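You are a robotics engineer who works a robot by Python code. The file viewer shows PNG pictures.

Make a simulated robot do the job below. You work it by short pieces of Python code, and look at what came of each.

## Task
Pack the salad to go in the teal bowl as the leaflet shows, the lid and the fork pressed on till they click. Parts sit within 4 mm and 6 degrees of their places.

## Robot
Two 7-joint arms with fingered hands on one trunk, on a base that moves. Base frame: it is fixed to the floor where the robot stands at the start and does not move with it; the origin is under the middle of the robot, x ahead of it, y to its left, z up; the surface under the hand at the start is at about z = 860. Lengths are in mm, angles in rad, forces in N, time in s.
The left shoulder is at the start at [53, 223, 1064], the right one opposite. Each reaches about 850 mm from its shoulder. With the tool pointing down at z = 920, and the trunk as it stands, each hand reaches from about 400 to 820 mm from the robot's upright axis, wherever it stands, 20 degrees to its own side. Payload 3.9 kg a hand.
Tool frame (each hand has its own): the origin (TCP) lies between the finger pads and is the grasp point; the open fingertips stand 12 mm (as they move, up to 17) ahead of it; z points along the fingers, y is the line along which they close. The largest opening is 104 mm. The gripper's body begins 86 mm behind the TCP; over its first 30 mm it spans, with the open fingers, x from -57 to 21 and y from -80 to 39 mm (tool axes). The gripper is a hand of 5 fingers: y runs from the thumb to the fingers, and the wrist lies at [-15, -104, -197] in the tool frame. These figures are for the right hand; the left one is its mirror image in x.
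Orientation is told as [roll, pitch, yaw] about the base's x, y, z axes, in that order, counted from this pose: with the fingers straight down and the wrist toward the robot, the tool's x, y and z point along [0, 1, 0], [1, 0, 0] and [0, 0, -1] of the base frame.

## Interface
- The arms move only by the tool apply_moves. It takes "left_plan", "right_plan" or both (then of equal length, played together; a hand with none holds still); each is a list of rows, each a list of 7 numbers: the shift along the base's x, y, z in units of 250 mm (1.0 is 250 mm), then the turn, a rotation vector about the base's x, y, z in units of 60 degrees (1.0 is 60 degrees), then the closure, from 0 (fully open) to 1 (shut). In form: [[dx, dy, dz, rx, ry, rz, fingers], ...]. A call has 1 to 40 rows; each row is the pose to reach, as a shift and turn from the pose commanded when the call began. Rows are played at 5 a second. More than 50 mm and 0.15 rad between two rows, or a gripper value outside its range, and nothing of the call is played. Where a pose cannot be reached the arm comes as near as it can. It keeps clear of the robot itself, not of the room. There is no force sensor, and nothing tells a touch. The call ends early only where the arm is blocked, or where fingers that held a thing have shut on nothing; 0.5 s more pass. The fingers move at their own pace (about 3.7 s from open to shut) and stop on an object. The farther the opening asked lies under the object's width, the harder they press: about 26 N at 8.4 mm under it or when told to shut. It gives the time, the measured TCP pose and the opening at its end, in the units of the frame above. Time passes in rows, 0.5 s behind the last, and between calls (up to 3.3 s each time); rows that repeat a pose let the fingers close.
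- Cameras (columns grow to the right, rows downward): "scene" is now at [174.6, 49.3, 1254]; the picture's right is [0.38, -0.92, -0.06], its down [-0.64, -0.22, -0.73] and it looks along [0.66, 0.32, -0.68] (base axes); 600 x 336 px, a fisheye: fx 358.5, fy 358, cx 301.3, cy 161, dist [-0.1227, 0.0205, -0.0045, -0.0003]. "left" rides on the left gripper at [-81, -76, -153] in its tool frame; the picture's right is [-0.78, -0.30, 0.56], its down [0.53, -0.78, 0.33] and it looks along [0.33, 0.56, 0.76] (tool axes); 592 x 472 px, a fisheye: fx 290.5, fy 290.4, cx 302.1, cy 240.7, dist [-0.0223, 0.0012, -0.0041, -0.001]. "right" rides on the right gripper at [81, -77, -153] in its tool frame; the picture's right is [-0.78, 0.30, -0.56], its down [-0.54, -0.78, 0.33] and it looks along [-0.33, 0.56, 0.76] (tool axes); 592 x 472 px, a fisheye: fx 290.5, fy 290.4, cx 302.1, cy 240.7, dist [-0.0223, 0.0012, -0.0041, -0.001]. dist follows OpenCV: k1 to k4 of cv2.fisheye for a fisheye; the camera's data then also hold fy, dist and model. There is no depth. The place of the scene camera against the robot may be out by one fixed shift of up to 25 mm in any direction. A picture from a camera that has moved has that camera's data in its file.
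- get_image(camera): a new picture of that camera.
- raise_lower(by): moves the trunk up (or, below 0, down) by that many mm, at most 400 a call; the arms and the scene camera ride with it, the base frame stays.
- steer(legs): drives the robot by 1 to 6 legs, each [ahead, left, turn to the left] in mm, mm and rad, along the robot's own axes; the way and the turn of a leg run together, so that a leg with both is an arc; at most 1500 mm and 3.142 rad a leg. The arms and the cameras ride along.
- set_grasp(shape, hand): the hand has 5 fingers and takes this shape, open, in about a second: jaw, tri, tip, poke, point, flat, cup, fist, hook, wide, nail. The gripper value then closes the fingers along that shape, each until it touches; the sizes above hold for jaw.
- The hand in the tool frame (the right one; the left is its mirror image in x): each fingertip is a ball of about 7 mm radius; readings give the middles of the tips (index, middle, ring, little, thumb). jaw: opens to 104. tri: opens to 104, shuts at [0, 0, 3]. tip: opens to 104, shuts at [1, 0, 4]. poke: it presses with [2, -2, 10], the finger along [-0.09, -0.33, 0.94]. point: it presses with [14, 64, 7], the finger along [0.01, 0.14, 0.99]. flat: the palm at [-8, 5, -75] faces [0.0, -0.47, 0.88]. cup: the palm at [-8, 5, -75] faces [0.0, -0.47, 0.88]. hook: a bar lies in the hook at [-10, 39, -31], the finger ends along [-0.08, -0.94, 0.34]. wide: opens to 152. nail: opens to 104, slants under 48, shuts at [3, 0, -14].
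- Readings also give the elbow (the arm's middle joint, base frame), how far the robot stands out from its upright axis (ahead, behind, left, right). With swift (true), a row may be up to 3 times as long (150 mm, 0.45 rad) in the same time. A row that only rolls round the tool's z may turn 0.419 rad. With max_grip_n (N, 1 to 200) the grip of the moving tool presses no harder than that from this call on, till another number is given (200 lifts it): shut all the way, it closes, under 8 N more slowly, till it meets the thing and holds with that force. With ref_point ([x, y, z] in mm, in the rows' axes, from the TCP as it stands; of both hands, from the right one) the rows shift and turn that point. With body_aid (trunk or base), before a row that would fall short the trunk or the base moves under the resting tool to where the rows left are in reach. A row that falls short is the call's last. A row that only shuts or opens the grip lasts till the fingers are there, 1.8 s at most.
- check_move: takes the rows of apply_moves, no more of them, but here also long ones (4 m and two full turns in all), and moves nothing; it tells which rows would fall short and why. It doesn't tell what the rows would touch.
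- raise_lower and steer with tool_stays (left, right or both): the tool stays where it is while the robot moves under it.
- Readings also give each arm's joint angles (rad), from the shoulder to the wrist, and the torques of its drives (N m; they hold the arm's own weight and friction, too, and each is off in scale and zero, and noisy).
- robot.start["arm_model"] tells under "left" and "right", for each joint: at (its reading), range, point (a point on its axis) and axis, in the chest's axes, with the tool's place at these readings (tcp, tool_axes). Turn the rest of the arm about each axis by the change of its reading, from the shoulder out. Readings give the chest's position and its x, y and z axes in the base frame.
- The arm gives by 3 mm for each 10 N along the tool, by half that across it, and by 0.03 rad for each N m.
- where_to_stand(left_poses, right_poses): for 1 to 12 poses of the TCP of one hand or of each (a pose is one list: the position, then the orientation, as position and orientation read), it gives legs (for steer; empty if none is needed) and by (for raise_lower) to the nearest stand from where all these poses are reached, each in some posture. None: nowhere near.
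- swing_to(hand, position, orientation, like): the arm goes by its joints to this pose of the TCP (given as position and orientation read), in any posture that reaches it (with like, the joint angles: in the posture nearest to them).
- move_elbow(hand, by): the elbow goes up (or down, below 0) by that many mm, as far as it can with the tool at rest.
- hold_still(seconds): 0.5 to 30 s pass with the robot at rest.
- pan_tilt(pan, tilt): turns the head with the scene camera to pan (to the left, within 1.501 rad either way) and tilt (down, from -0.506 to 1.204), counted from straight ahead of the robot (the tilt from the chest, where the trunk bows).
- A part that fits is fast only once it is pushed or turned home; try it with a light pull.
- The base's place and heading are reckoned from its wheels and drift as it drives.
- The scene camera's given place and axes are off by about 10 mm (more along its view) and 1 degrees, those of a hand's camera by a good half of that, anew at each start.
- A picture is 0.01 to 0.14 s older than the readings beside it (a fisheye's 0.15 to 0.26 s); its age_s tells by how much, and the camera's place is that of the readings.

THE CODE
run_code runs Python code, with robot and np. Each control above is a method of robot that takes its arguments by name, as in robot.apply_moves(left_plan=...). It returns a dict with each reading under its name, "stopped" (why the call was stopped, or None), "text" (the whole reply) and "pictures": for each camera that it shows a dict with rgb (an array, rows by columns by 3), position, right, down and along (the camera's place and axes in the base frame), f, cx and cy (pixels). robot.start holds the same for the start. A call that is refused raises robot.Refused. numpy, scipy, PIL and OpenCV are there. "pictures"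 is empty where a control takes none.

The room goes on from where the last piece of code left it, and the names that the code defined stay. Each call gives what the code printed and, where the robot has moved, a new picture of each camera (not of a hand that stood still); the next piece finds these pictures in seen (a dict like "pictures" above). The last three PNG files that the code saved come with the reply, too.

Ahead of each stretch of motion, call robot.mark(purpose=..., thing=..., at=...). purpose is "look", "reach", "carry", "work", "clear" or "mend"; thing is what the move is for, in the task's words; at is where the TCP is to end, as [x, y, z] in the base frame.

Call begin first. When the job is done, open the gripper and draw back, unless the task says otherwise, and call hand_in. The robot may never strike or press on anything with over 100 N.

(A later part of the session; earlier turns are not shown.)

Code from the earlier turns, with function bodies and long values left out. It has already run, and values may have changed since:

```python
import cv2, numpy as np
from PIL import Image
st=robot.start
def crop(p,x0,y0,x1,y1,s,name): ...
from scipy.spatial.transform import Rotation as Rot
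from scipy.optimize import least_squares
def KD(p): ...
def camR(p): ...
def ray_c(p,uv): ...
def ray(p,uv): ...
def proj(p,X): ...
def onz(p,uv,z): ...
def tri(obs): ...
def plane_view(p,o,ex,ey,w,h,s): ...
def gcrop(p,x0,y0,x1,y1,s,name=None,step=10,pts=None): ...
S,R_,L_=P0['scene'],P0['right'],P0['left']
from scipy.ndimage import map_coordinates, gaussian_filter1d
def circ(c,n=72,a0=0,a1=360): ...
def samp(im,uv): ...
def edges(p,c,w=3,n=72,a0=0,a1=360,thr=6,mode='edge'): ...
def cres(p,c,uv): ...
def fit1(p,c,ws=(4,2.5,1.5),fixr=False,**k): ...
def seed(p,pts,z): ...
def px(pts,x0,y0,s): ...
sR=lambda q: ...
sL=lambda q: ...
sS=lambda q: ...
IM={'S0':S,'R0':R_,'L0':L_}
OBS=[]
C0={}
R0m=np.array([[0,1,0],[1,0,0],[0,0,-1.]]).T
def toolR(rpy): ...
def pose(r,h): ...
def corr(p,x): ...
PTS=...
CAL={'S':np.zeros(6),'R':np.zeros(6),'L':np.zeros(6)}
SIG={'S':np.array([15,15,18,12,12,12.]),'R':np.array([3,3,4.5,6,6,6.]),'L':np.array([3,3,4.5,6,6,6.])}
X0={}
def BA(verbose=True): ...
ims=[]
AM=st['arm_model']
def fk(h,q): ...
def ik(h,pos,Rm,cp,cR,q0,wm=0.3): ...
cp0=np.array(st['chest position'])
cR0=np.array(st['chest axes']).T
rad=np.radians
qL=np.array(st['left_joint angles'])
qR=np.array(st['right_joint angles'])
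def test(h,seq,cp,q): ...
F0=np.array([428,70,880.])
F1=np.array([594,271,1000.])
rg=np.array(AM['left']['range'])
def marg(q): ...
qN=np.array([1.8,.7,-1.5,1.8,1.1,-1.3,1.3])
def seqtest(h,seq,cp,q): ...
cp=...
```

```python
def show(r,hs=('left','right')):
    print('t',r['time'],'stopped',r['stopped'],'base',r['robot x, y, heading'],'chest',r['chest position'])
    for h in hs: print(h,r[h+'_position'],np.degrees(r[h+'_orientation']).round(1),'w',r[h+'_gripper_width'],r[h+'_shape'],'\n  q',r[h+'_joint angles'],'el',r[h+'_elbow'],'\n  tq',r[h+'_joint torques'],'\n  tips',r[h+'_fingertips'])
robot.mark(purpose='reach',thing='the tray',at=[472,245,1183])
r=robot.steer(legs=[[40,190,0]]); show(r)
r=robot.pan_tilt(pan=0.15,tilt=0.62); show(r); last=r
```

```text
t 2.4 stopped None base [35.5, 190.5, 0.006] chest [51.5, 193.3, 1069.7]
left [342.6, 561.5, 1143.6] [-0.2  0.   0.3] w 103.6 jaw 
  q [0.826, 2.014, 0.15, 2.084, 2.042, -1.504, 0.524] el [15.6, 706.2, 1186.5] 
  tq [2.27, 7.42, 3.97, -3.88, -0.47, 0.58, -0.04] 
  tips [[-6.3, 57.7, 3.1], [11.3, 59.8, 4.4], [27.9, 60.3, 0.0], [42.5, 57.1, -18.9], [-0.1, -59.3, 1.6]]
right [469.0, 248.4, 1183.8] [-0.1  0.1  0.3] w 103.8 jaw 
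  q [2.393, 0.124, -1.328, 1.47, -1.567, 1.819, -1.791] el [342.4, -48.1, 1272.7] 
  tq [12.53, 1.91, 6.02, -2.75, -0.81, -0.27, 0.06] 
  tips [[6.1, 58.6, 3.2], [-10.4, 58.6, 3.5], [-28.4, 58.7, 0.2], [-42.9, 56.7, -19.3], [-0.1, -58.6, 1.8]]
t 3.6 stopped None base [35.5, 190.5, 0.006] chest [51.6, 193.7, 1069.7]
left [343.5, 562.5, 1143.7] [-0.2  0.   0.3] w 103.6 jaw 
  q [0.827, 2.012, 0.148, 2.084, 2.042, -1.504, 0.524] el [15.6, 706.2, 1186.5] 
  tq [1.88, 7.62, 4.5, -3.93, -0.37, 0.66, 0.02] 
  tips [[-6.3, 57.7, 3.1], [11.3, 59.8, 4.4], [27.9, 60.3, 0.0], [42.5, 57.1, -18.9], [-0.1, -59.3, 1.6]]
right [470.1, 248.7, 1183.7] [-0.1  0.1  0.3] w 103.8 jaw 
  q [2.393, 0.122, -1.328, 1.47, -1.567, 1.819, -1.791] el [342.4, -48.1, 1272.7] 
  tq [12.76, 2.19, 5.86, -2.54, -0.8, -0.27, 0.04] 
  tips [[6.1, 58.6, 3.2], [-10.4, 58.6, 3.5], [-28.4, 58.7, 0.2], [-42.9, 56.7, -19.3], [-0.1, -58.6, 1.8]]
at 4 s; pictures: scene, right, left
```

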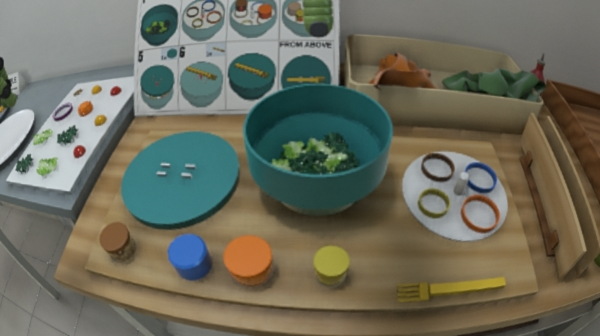

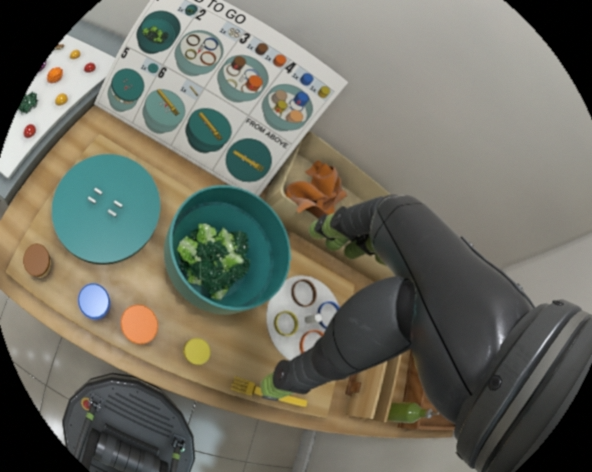

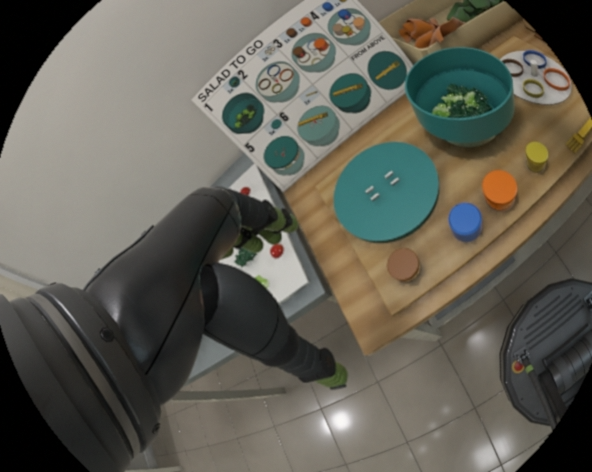

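```python
from scipy.sparse import lil_matrix
import time
PAR={'calS':CAL['S'].copy(),'calR':CAL['R'].copy(),'calL':CAL['L'].copy(),'shS':np.zeros(3),'odo':np.zeros(3)}
PRI={'calS':np.array([7,7,12,12,12,12.]),'calR':SIG['R'],'calL':SIG['L'],'shS':np.full(3,13.),'odo':np.array([5,5,10.])}
def cimg(p,c,P=None,k=None):
    P=P or PAR; q=corr(p,P['cal'+c])
    if c=='S': q['position']=q['position']+P['shS']
    if k is not None:
        if 'n'+k in P: q=corr(q,P['n'+k])
        if k[1:]=='0':
            o=P['odo']; Rz=Rot.from_rotvec([0,0,o[2]/1000]).as_matrix(); q['position']=Rz@q['position']+[o[0],o[1],0]
            for a in ('right','down','along'): q[a]=Rz@q[a]
    return q
def CI(k): return cimg(IM[k],k[0],PAR,k)
def addim(k,p):
    IM[k]=p; PAR['n'+k]=np.zeros(6); PRI['n'+k]=np.array([.6,.6,.6,1.5,1.5,1.5])
for k in list(IM): addim(k,IM[k])
for n in C0: PAR['c_'+n]=C0[n].copy()
for n in X0: PAR['p_'+n]=X0[n].copy()
EXTRA=[]
def deps(k): return ['cal'+k[0],'n'+k]+(['shS'] if k[0]=='S' else [])+(['odo'] if k[1:]=='0' else [])
def BA(verbose=True,it=4,only=None):
    for n in {n for n,k,u in PTS}:
        if 'p_'+n not in PAR: PAR['p_'+n]=tri([(CI(k),u[0]) for m,k,u in PTS if m==n])[0]
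    names=list(PAR); off={}; o=0
    for n in names: off[n]=o; o+=len(PAR[n])
    for _ in range(it):
        H=np.eye(o)*1e-6; g=np.zeros(o); st_={}
        for k in IM:
            base=CI(k); pert=[]; idx=[]
            for d in deps(k):
                for i in range(len(PAR[d])):
                    P=dict(PAR); P[d]=PAR[d].copy(); P[d][i]+=.01; pert.append(cimg(IM[k],k[0],P,k)); idx.append(off[d]+i)
            its=[('c_'+n,(lambda im,c,u=u:cres(im,c,u)/(.9*max(1,np.sqrt(len(u)/72))))) for n,kk,u in OBS if kk==k]+[('p_'+n,(lambda im,c,u=u:(proj(im,c)[0]-u[0])/.5)) for n,kk,u in PTS if kk==k]
            for n,f in its:
                c=PAR[n]; r0=f(base,c); J=np.array([(f(im,c)-r0)/.01 for im in pert]+[(f(base,c+.01*e)-r0)/.01 for e in np.eye(len(c))]).T
                ii=idx+list(range(off[n],off[n]+len(c))); H[np.ix_(ii,ii)]+=J.T@J; g[ii]+=J.T@r0; st_[(n,k)]=np.sqrt((r0**2).mean())
        for ds,f in EXTRA:
            r0=np.atleast_1d(f(PAR)); J=[]; ii=[]
            for d in ds:
                for i in range(len(PAR[d])):
                    P=dict(PAR); P[d]=PAR[d].copy(); P[d][i]+=.01; J.append((np.atleast_1d(f(P))-r0)/.01); ii.append(off[d]+i)
            J=np.array(J).T; H[np.ix_(ii,ii)]+=J.T@J; g[ii]+=J.T@r0
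        for n,s in PRI.items():
            ii=np.arange(off[n],off[n]+len(s)); H[ii,ii]+=1/s**2; g[ii]+=PAR[n]/s**2
        dx=-np.linalg.solve(H,g)
        for n in names: PAR[n]=PAR[n]+dx[off[n]:off[n]+len(PAR[n])]
    sd=np.sqrt(np.diag(np.linalg.inv(H)))
    if verbose:
        print('worst',[(k,round(float(v),2)) for k,v in sorted(st_.items(),key=lambda a:-a[1])[:5]])
        for n in names:
            if n[0]!='n' and (only is None or any(a in n for a in only)): print(n,PAR[n].round(1),'+-',sd[off[n]:off[n]+len(PAR[n])].round(1))
MODE={'rim':'ridge'}
def addc(n,k,ws=(4,2.5,1.5),c=None,**kw):
    c,uv=fit1(CI(k),PAR['c_'+n] if c is None else c,ws=ws,mode=MODE.get(n,'edge'),thr=kw.pop('thr',4),**kw)
    OBS[:]=[o for o in OBS if o[:2]!=(n,k)]; OBS.append((n,k,uv)); PAR.setdefault('c_'+n,c); print(n,k,c.round(1),len(uv))
def allpts(k): 
    a=[u for n,kk,u in OBS+PTS if kk==k]; return np.vstack(a) if a else None
addim('S1',seen['scene']);addim('R1',seen['right']);addim('L1',seen['left'])
for k in ('S1','R1','L1'):
    for n in ('rim','lid','tray','yel','ora','blu','bro'): addc(n,k,ws=(5,3,2,1.5))
gcrop(CI('R1'),0,130,350,420,4,'a.png',20,allpts('R1'))
gcrop(CI('L1'),310,30,592,320,4,'b.png',20,allpts('L1'))
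gcrop(CI('S1'),80,70,545,320,3,'c.png',20,allpts('S1'))
```

```text
rim S1 [592.6 266.4 971.5  92.9] 49
lid S1 [566.9 481.7 876.8  99.8] 72
tray S1 [590.9  51.5 868.7  90. ] 63
yel S1 [440.3 231.1 899.2  20. ] 72
ora S1 [433.1 326.7 899.   28.1] 72
blu S1 [424.5 402.6 896.9  25.6] 69
bro S1 [419.1 518.3 897.5  24.3] 64
rim R1 [592.5 266.  971.5  93.6] 54
lid R1 [565.8 481.7 876.8 100. ] 72
tray R1 [591.   51.2 868.7  90.4] 35
yel R1 [439.6 230.5 899.2  20. ] 72
ora R1 [432.  326.2 899.   27.4] 71
blu R1 [423.7 402.7 896.9  23. ] 72
bro R1 [417.6 518.8 897.5  24.2] 63
rim L1 [593.3 266.9 971.5  93.8] 54
lid L1 [565.8 482.  876.8  99.9] 71
tray L1 [592.1  51.  868.7  90.3] 43
yel L1 [440.3 231.1 899.2  20.2] 72
ora L1 [432.6 326.8 899.   28.2] 72
blu L1 [423.7 403.  896.9  25.6] 70
bro L1 [418.5 518.4 897.5  24.3] 54
at 4 s; pictures: a.png, b.png, c.png
```

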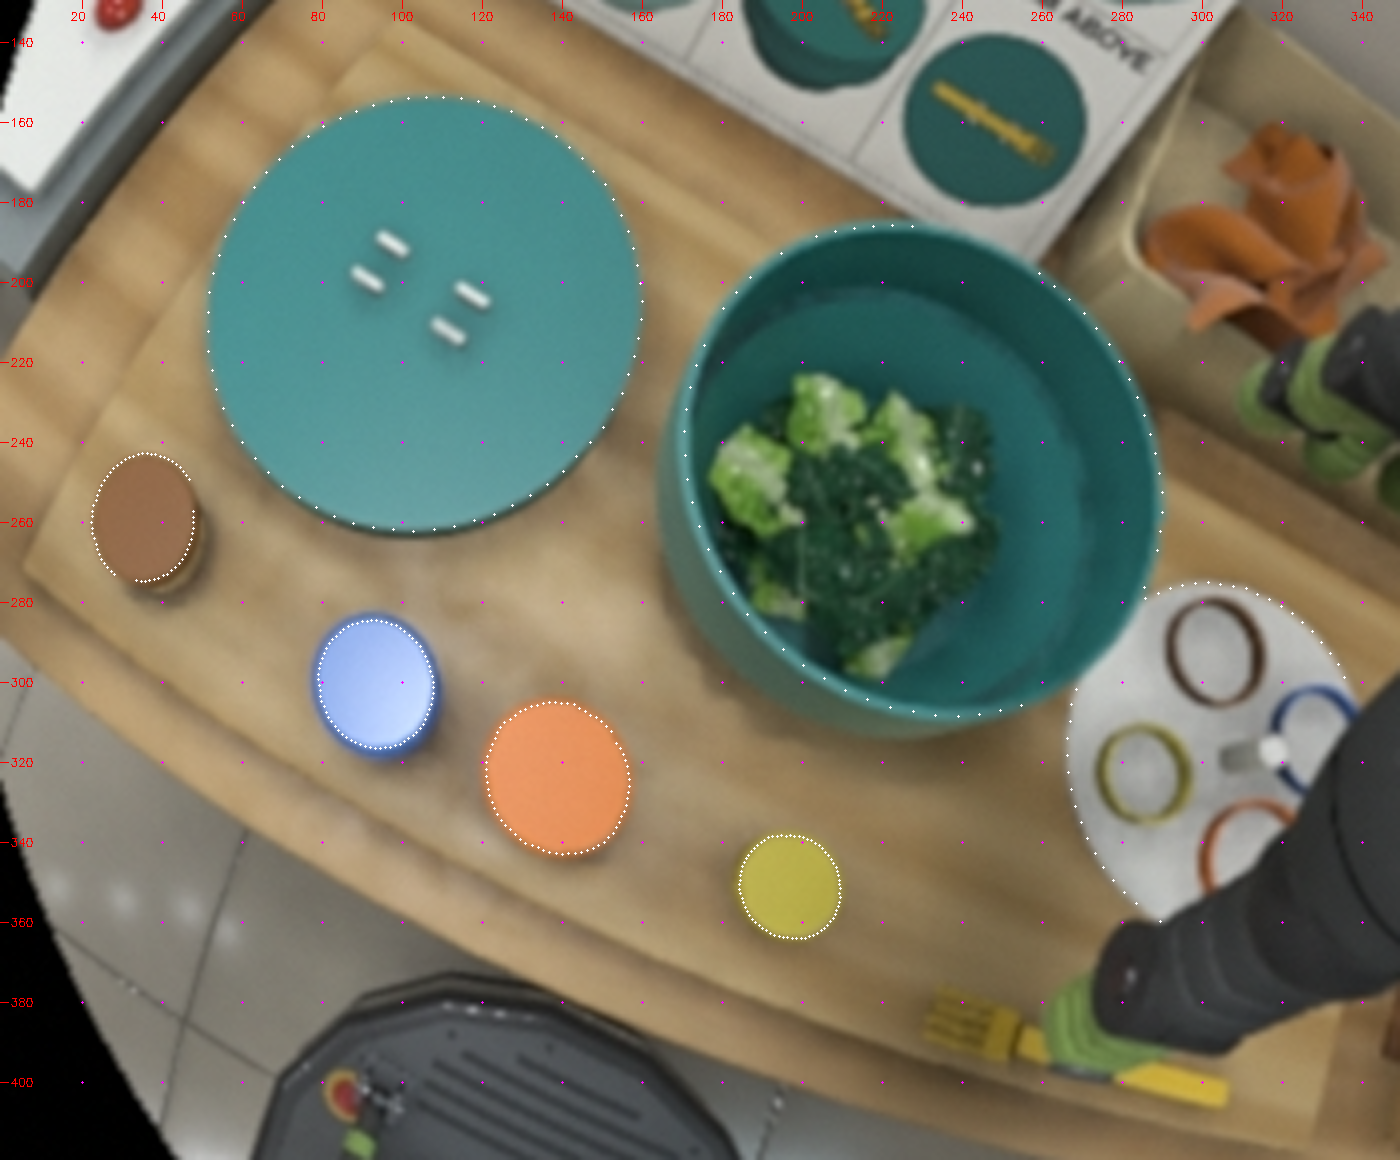

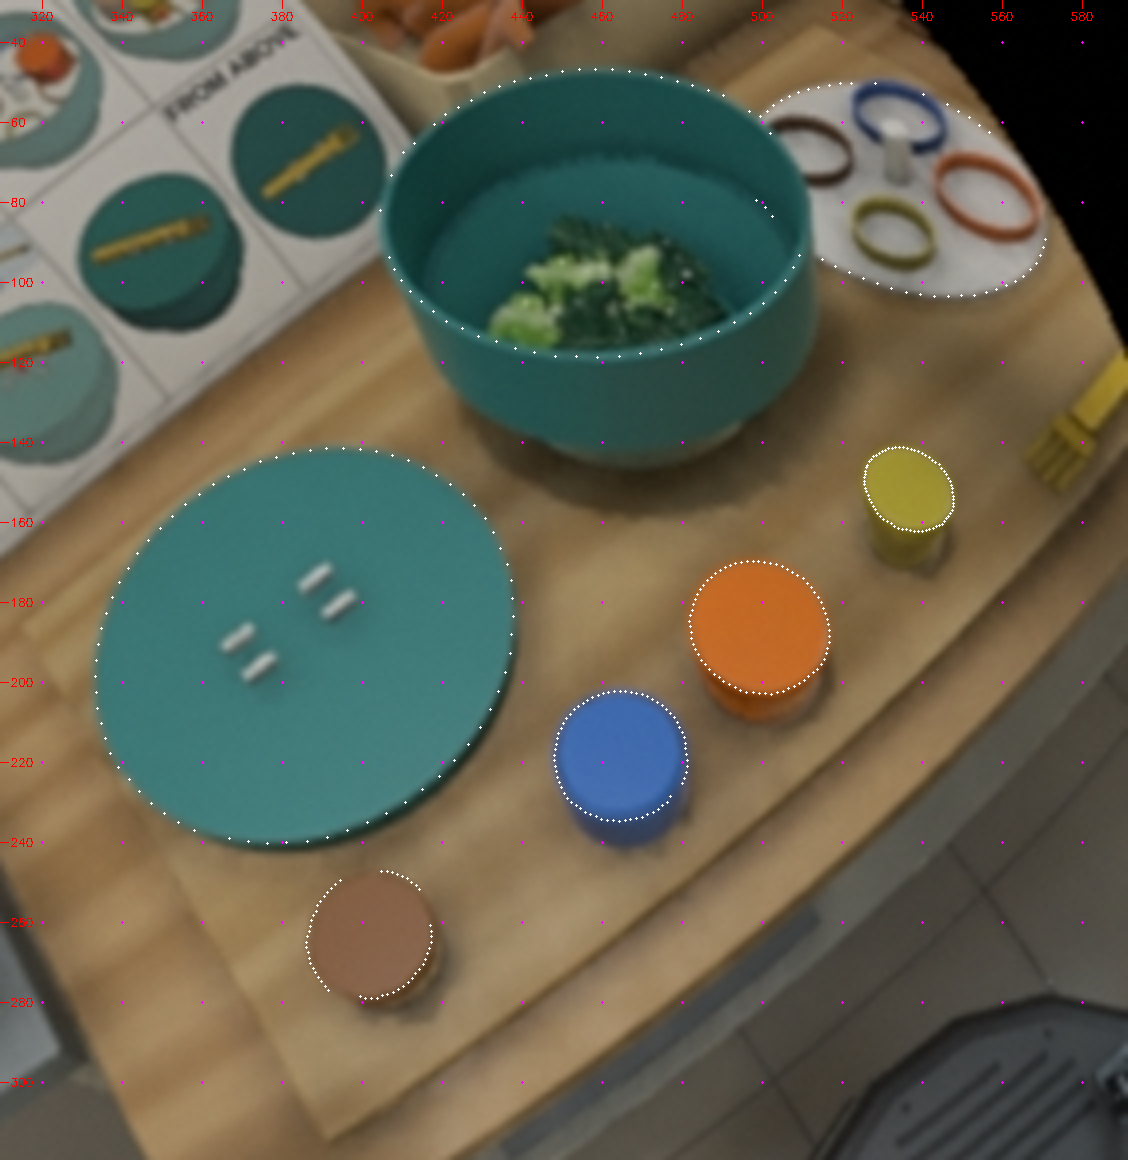

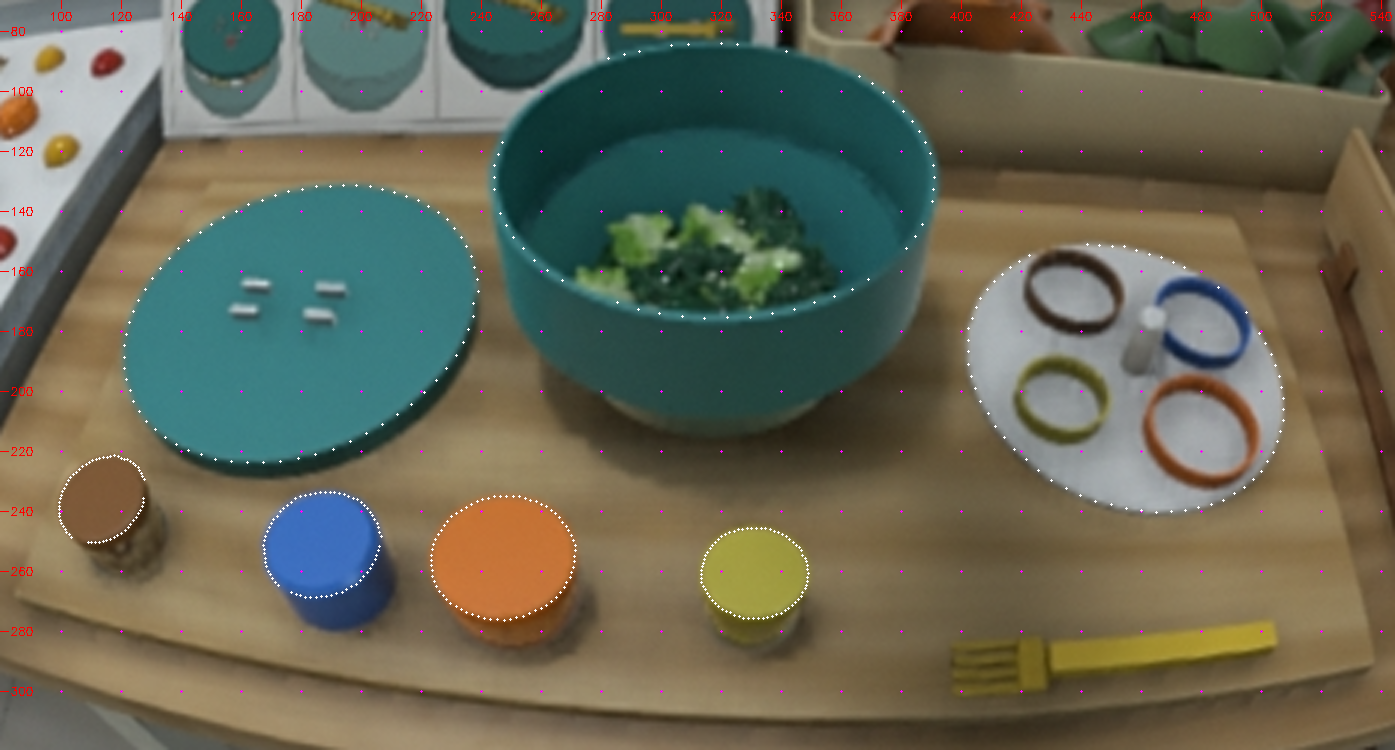

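```python
OBS[:]=[o for o in OBS if o[:2] not in (('blu','R1'),('ora','R1'))]
def addp(k,x0,y0,s,**d):
    for n,u in d.items():
        PTS[:]=[o for o in PTS if o[:2]!=(n,k)]; PTS.append((n,k,px([u],x0,y0,s)))
addp('R1',0,130,4,knob=(1273,750),cFL=(367,279),cFR=(448,331),cBL=(392,243),cBR=(472,294),fend=(1227,1092),fneck=(1020,1039),bFL=(23,568))
addp('L1',310,30,4,knob=(894,130),cFL=(259,666),cFR=(338,604),cBL=(237,637),cBR=(315,577),bFL=(331,1137),bBR=(818,27))
addp('S1',80,70,3,knob=(1153,317),cFL=(244,309),cFR=(319,314),cBL=(255,284),cBR=(330,287),fend=(1275,634),fneck=(1052,658),bFL=(17,596),bFR=(1372,662),bBR=(1233,217))
BA()
# rings (top ridge)
T=PAR['c_tray']
def topview(k,c,half,z,s): return plane_view(CI(k) if isinstance(k,str) else k,[c[0]+half,c[1]+half,z],[0,-1,0],[-1,0,0],2*half,2*half,s)
Image.fromarray(np.hstack([topview(k,T,100,T[2]+8,2.6) for k in ('R0','S0','R1')])).save('a.png')
TRc,e=tri([(CI('R0'),np.array([272.3,16])),(CI('L0'),np.array([261,24.8])),(CI('R1'),np.array([347.5,82]))]);print(TRc,e)
BLc,e=tri([(CI('S1'),np.array([135,114.5])),(CI('L1'),np.array([283,190])),(CI('R1'),np.array([95,103.5]))]);print(BLc,e)
A,e=tri([(CI('R0'),np.array([182,96.5])),(CI('L1'),px([(309,160)],310,30,4)[0]),(CI('R1'),px([(995,120)],0,130,4)[0])]);print(A,e)
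n=np.cross(TRc-BLc,A-BLc); n/=np.linalg.norm(n); ex=np.cross(n,[0,0,1]); ex/=np.linalg.norm(ex); ex*=-np.sign(ex[1]); ey=np.cross(n,ex); ey*=-np.sign(ey[2]); print(ex,ey)
LO=TRc-ex*440-ey*10
Image.fromarray(plane_view(CI('R1'),LO,ex,ey,450,310,3.4)).save('b.png')
Image.fromarray(plane_view(CI('S1'),LO,ex,ey,450,310,3.4)).save('c.png')
```

```text
worst [(('p_bBR', 'L0'), 1.53), (('p_bBR', 'S0'), 1.1), (('p_bBR', 'L1'), 1.01), (('p_fend', 'R1'), 0.95), (('p_fneck', 'S1'), 0.9)]
calS [-2.7 -4.7 14.1  1.3 -9.1  3. ] +- [4.  5.8 6.1 1.9 3.2 3.1]
calR [-1.6 -1.5  0.6  1.5  4.2 -0.2] +- [2.6 2.3 3.1 2.9 2.4 3.3]
calL [ 2.  -0.6 -4.1 -0.  -1.   4.2] +- [2.3 2.6 2.9 2.8 2.3 3.2]
shS [6.7 8.5 2.7] +- [5.5 5.3 7.2]
odo [-0.5 -3.1  3.7] +- [1.3 3.1 1.4]
c_rim [587.5 269.8 977.8  91.7] +- [5.2 3.2 6.4 1.5]
c_lid [561.4 481.3 885.3  98.1] +- [4.9 2.8 7.8 1.6]
c_tray [586.1  58.7 876.4  88.6] +- [5.3 6.  7.9 1.4]
c_yel [437.7 234.9 906.4  19.6] +- [3.3 3.5 7.4 0.3]
c_ora [430.2 328.9 906.6  27.6] +- [3.2 2.6 7.4 0.4]
c_blu [421.9 403.6 904.2  25.2] +- [3.2 2.3 7.5 0.4]
c_bro [416.3 517.3 905.4  23.9] +- [3.1 3.  7.5 0.4]
p_bBR [716.  -34.6 873. ] +- [7.6 7.6 8.2]
p_bFR [417.4 -59.7 869.8] +- [3.7 7.8 8.2]
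p_cBL [569.2 503.8 892.1] +- [5.  3.1 7.8]
p_cBR [572.4 460.3 892.2] +- [5.1 2.8 7.7]
p_cFL [550.5 502.1 891.8] +- [4.8 3.1 7.7]
p_cFR [553.9 458.9 891.5] +- [4.8 2.7 7.7]
p_fend [430.6   4.9 880.6] +- [3.6 6.8 7.9]
p_fneck [421.6 113.6 881.3] +- [3.4 5.2 7.9]
p_ftip [418.2 152.4 874.7] +- [3.3 4.6 8.1]
p_knob [586.1  58.9 909.8] +- [5.4 6.1 7.5]
p_bFL [365.7 569.2 872. ] +- [2.9 3.7 8.1]
[ 904.89  268.01 1123.82] [array([-0.2,  0.3]), array([-0.2,  0. ]), array([ 0.2, -0.1])]
[724.39 667.95 865.62] [array([ 0.2, -0.1]), array([0.1, 0.1]), array([-0.2, -0.1])]
[787.98 316.11 918.54] [array([-0.1,  0.2]), array([-0.2, -0.2]), array([0., 0.])]
[ 0.1 -1.   0. ] [-0.48 -0.05 -0.88]
at 4 s; pictures: a.png, b.png, c.png
```

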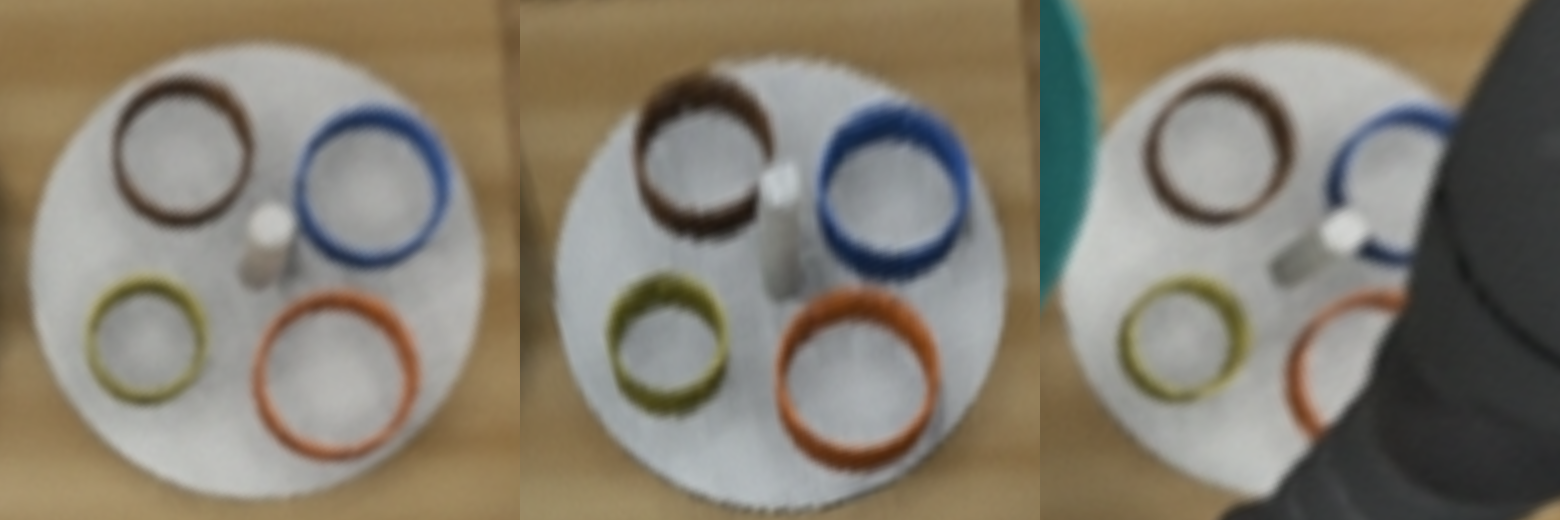

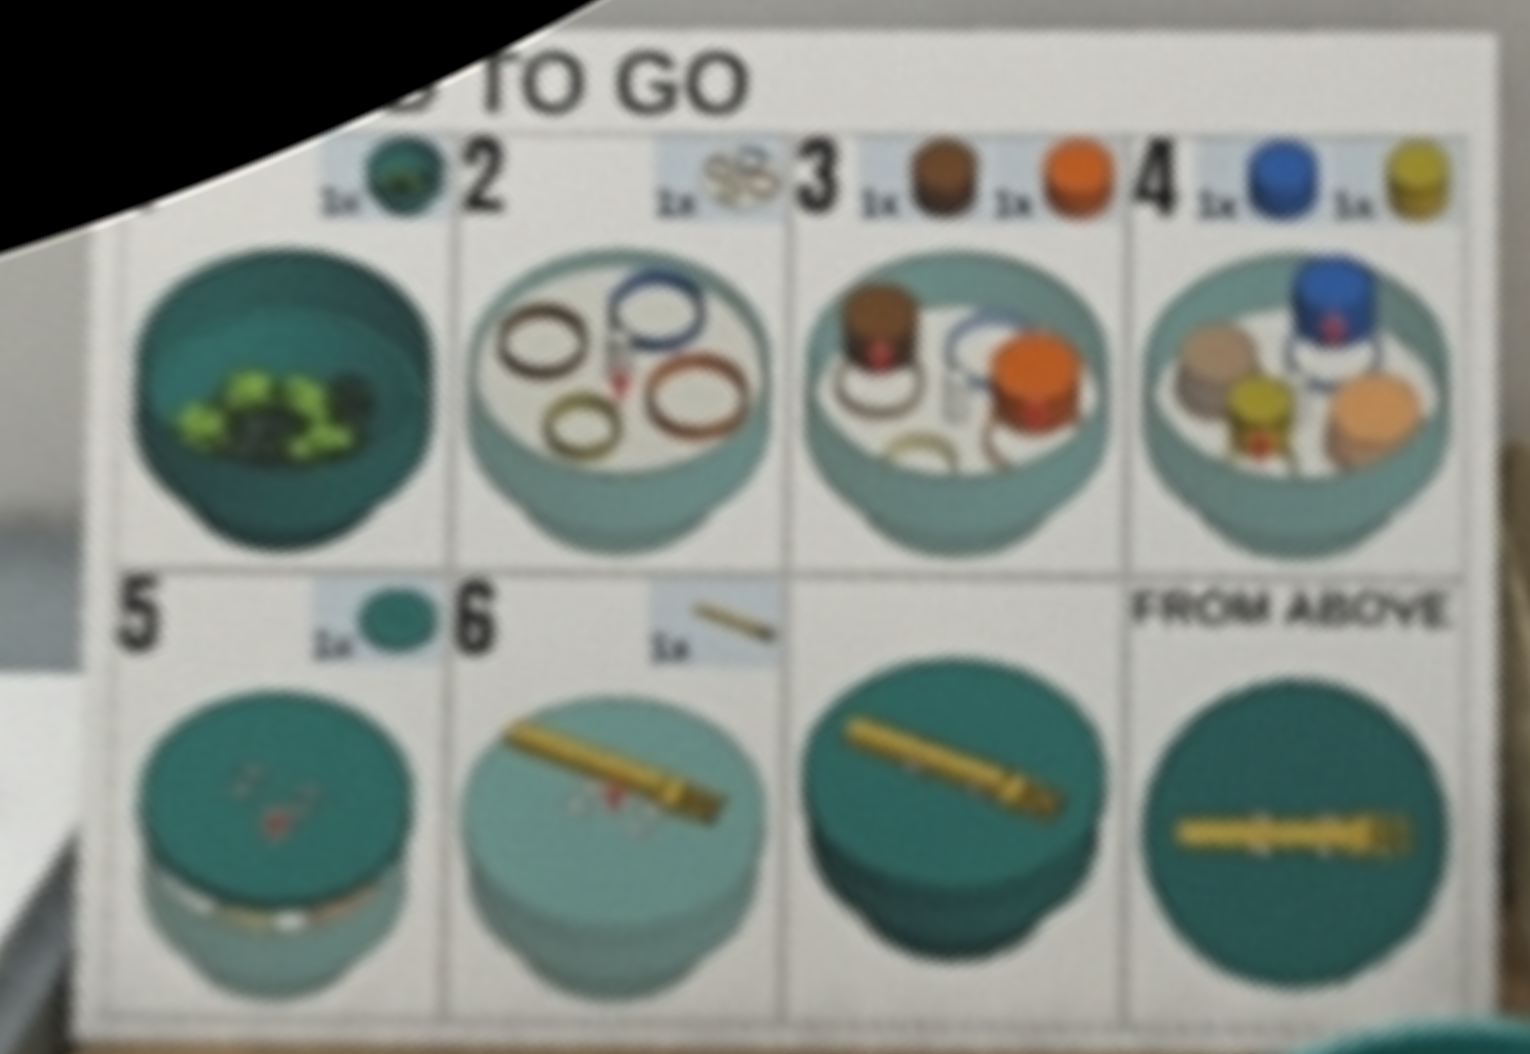

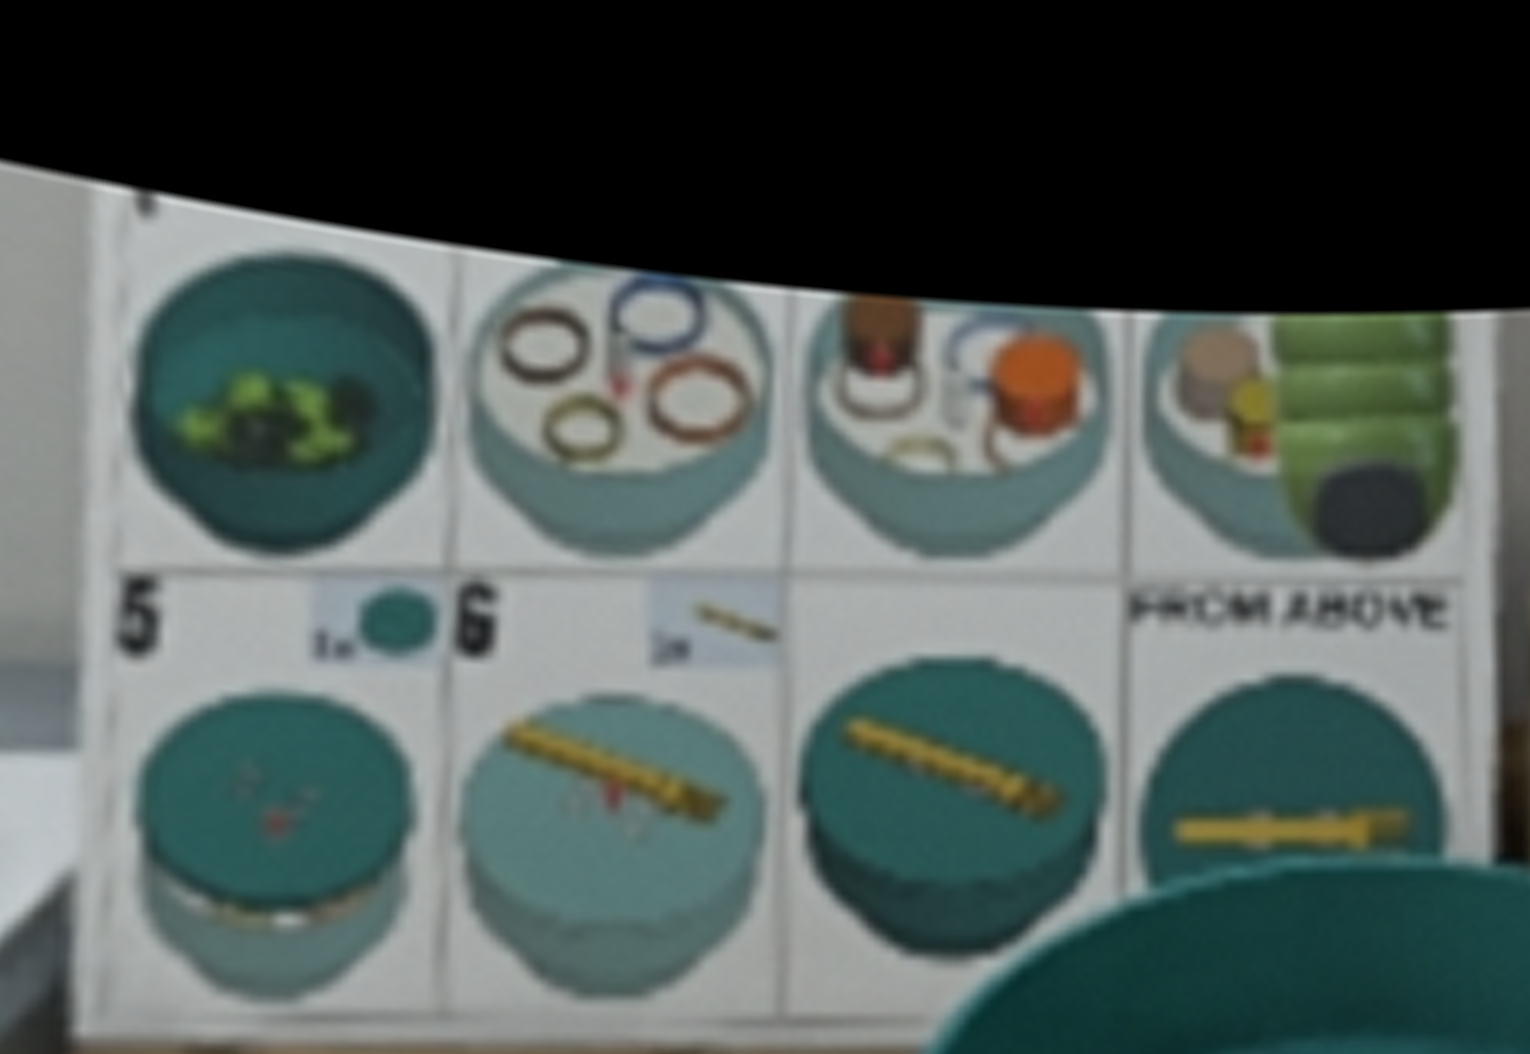

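```python
from scipy.spatial.transform import Slerp
CMD={h:[np.array(last[h+'_position'],float),Rot.from_euler('xyz',last[h+'_orientation']),0.] for h in ('left','right')}
def E(rpy): return rpy if isinstance(rpy,Rot) else Rot.from_euler('xyz',rad(rpy))
def dense(h,wps,blend=25):
    p,R,g=CMD[h]; Ps=[p];Rs=[R];G=[g]
    for w in wps:
        Ps.append(Ps[-1] if w[0] is None else np.array(w[0],float)); Rs.append(Rs[-1] if w[1] is None else E(w[1])); G.append(G[-1] if len(w)<3 or w[2] is None else w[2])
    L=[max(np.linalg.norm(Ps[i+1]-Ps[i]),330*(Rs[i+1]*Rs[i].inv()).magnitude(),1e-3) for i in range(len(wps))]
    s=np.r_[0,np.cumsum(L)]; N=801; u=np.linspace(0,s[-1],N)
    Q=Slerp(s,Rot.concatenate(Rs))(np.clip(u,0,s[-1])).as_quat()
    for i in range(1,N):
        if Q[i]@Q[i-1]<0: Q[i]*=-1
    A=np.c_[np.array([np.interp(u,s,np.array(Ps)[:,k]) for k in range(3)]).T,Q,np.interp(u,s,G)]
    if len(wps)>1 and blend>0:
        ext=np.vstack([2*A[0]-A[:0:-1],A,2*A[-1]-A[-2::-1]]); A=gaussian_filter1d(ext,min(150,blend/2/s[-1]*N),axis=0)[N-1:2*N-1]
    return A,s[-1]
def prof(n,ease=.3):
    t=np.linspace(0,1,1001); v=np.minimum(1,np.minimum(t,1-t)/ease+.08); c=np.cumsum(v); c=(c-c[0])/(c[-1]-c[0]); return np.interp(np.arange(1,n+1)/n,t,c)
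def mkrows(h,A,n):
    p,R,g=CMD[h]; rows=[]
    for f in prof(n):
        x=f*(len(A)-1); i=min(int(x),len(A)-2); a=A[i]+(A[i+1]-A[i])*(x-i)
        rows.append([float(v) for v in np.r_[(a[:3]-p)/250,(Rot.from_quat(a[3:7])*R.inv()).as_rotvec()/rad(60),np.clip(a[7],0,1)]])
    return rows
LOG=[]
def go(left=None,right=None,v=28,n=None,check=False,blend=25,hold=0,quiet=False,**kw):
    global last
    D={h:dense(h,w,blend) for h,w in (('left',left),('right',right)) if w}
    n=n or int(min(40-hold,max(2,np.ceil(max(d[1] for d in D.values())/v))))
    plans={h+'_plan':mkrows(h,d[0],n) for h,d in D.items()}
    for k in plans: plans[k]+= [plans[k][-1]]*hold
    if check:
        t=robot.check_move(**plans)['text']; print(n,'rows:',t); return t
    r=robot.apply_moves(**plans,**kw); last=r
    for h,d in D.items():
        a=d[0][-1]; CMD[h]=[a[:3].copy(),Rot.from_quat(a[3:7]),float(np.clip(a[7],0,1))]
    LOG.append(({h:list(c) for h,c in CMD.items()},{k:v for k,v in r.items() if k!='pictures'}))
    if not quiet:
        show(r,list(D))
        for h in D: print('  meas-cmd',h,(np.array(r[h+'_position'])-CMD[h][0]).round(1),np.degrees((Rot.from_euler('xyz',r[h+'_orientation'])*CMD[h][1].inv()).as_rotvec()).round(2))
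    if r['stopped']: print('STOPPED',r['text'])
    return r
W=lambda w:1-w/104
robot.mark(purpose='reach',thing='the tray',at=[586,59,895])
r=robot.set_grasp(shape='tri',hand='right'); show(r,['right'])
wp=[([560,90,1090],[0,0,-16],W(66)),([586,59,970],[0,0,-22],W(56))]
t=go(right=wp,check=True)
```

```text
t 4.5 stopped None base [35.5, 190.5, 0.006] chest [51.6, 193.7, 1069.7]
right [470.0, 248.7, 1183.8] [-0.1  0.1  0.3] w 102.1 tri 
  q [2.393, 0.122, -1.328, 1.47, -1.567, 1.819, -1.791] el [342.4, -48.1, 1272.7] 
  tq [12.82, 2.36, 5.93, -2.75, -0.78, -0.2, -0.01] 
  tips [[8.0, 57.8, 2.7], [-8.9, 58.8, 4.0], [-25.2, -6.4, -49.9], [-37.2, -8.4, -56.1], [-0.1, -58.6, 1.8]]
12 rows: every row is in reach
right fingertips at the last pose, as now bent (base frame): [[643.0, 43.0, 968.0], [637.0, 27.0, 967.0], [570.0, 37.0, 1021.0], [564.0, 27.0, 1027.0], [531.0, 80.0, 969.0]]
at 4 s; pictures: scene
```

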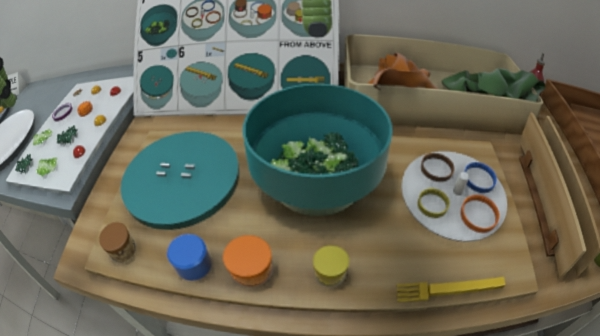

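```python
r=go(right=wp)
```

```text
t 7.9 stopped None base [35.5, 190.5, 0.006] chest [52.8, 192.1, 1069.9]
right [587.9, 57.9, 970.3] [  0.   -0.2 -21.8] w 55.3 tri 
  q [2.11, 0.583, -1.738, 1.812, -1.894, 1.555, -1.545] el [354.9, -192.3, 1171.3] 
  tq [15.47, -1.0, 7.66, -1.17, -0.72, -0.04, 0.01] 
  tips [[9.3, 34.4, 3.6], [-8.9, 34.8, 4.3], [-25.2, -7.1, -55.9], [-35.7, -7.5, -62.2], [-0.1, -35.7, 2.5]]
  meas-cmd right [ 1.9 -1.1  0.3] [-0.09 -0.21  0.23]
at 8 s; pictures: scene, right
```

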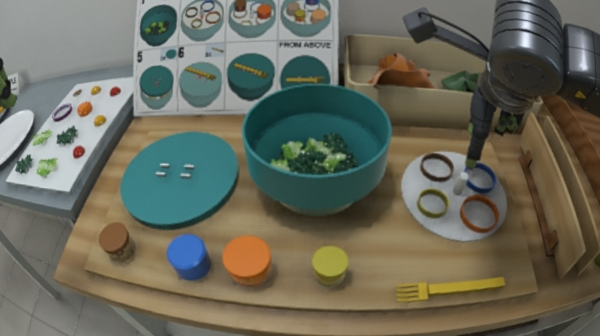

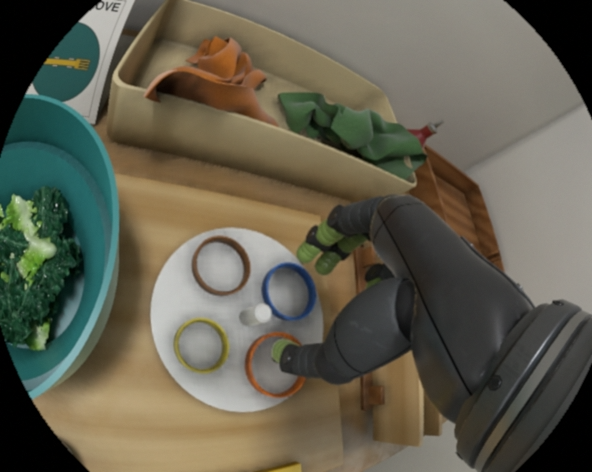

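```python
addim('R2',seen['right']); addim('S2',seen['scene']); POSE={'R2':last}
addc('tray','R2',ws=(6,4,2,1.5))
addc('rim','R2',ws=(6,4,2),a0=170,a1=380)
for n in ('rim','lid','yel','ora','blu','bro'): addc(n,'S2',ws=(3,2,1.5))
def tipcirc(p,r,h,idx=(0,1,4),rr=7):
    t,Rm=pose(r,h); tips=t+np.array(r[h+'_fingertips'])[list(idx)]@Rm.T; pts=[]
    for T in tips:
        d=T-p['position']; d/=np.linalg.norm(d); a=np.cross(d,[0,0,1.]); a/=np.linalg.norm(a); b=np.cross(d,a)
        pts+=list(proj(p,[T+rr*(a*np.cos(w)+b*np.sin(w)) for w in np.linspace(0,6.28,30)]))
    return np.array(pts)
gcrop(CI('R2'),0,80,380,472,3,'a.png',20,allpts('R2'))
gcrop(CI('R2'),225,195,365,385,7,'b.png',20,tipcirc(CI('R2'),last,'right'))
gcrop(CI('S2'),440,90,540,200,9,'c.png',20,tipcirc(CI('S2'),last,'right'))
```

```text
tray R2 [586.   58.3 876.4  88. ] 63
rim R2 [587.3 267.6 977.8  89.6] 51
rim S2 [587.1 270.2 977.8  91.4] 57
lid S2 [561.4 482.2 885.3  98.2] 72
yel S2 [437.6 235.6 906.4  19.8] 72
ora S2 [430.2 329.5 906.6  27.7] 72
blu S2 [421.8 404.2 904.2  25.3] 69
bro S2 [416.  517.9 905.4  24. ] 64
at 8 s; pictures: a.png, b.png, c.png
```

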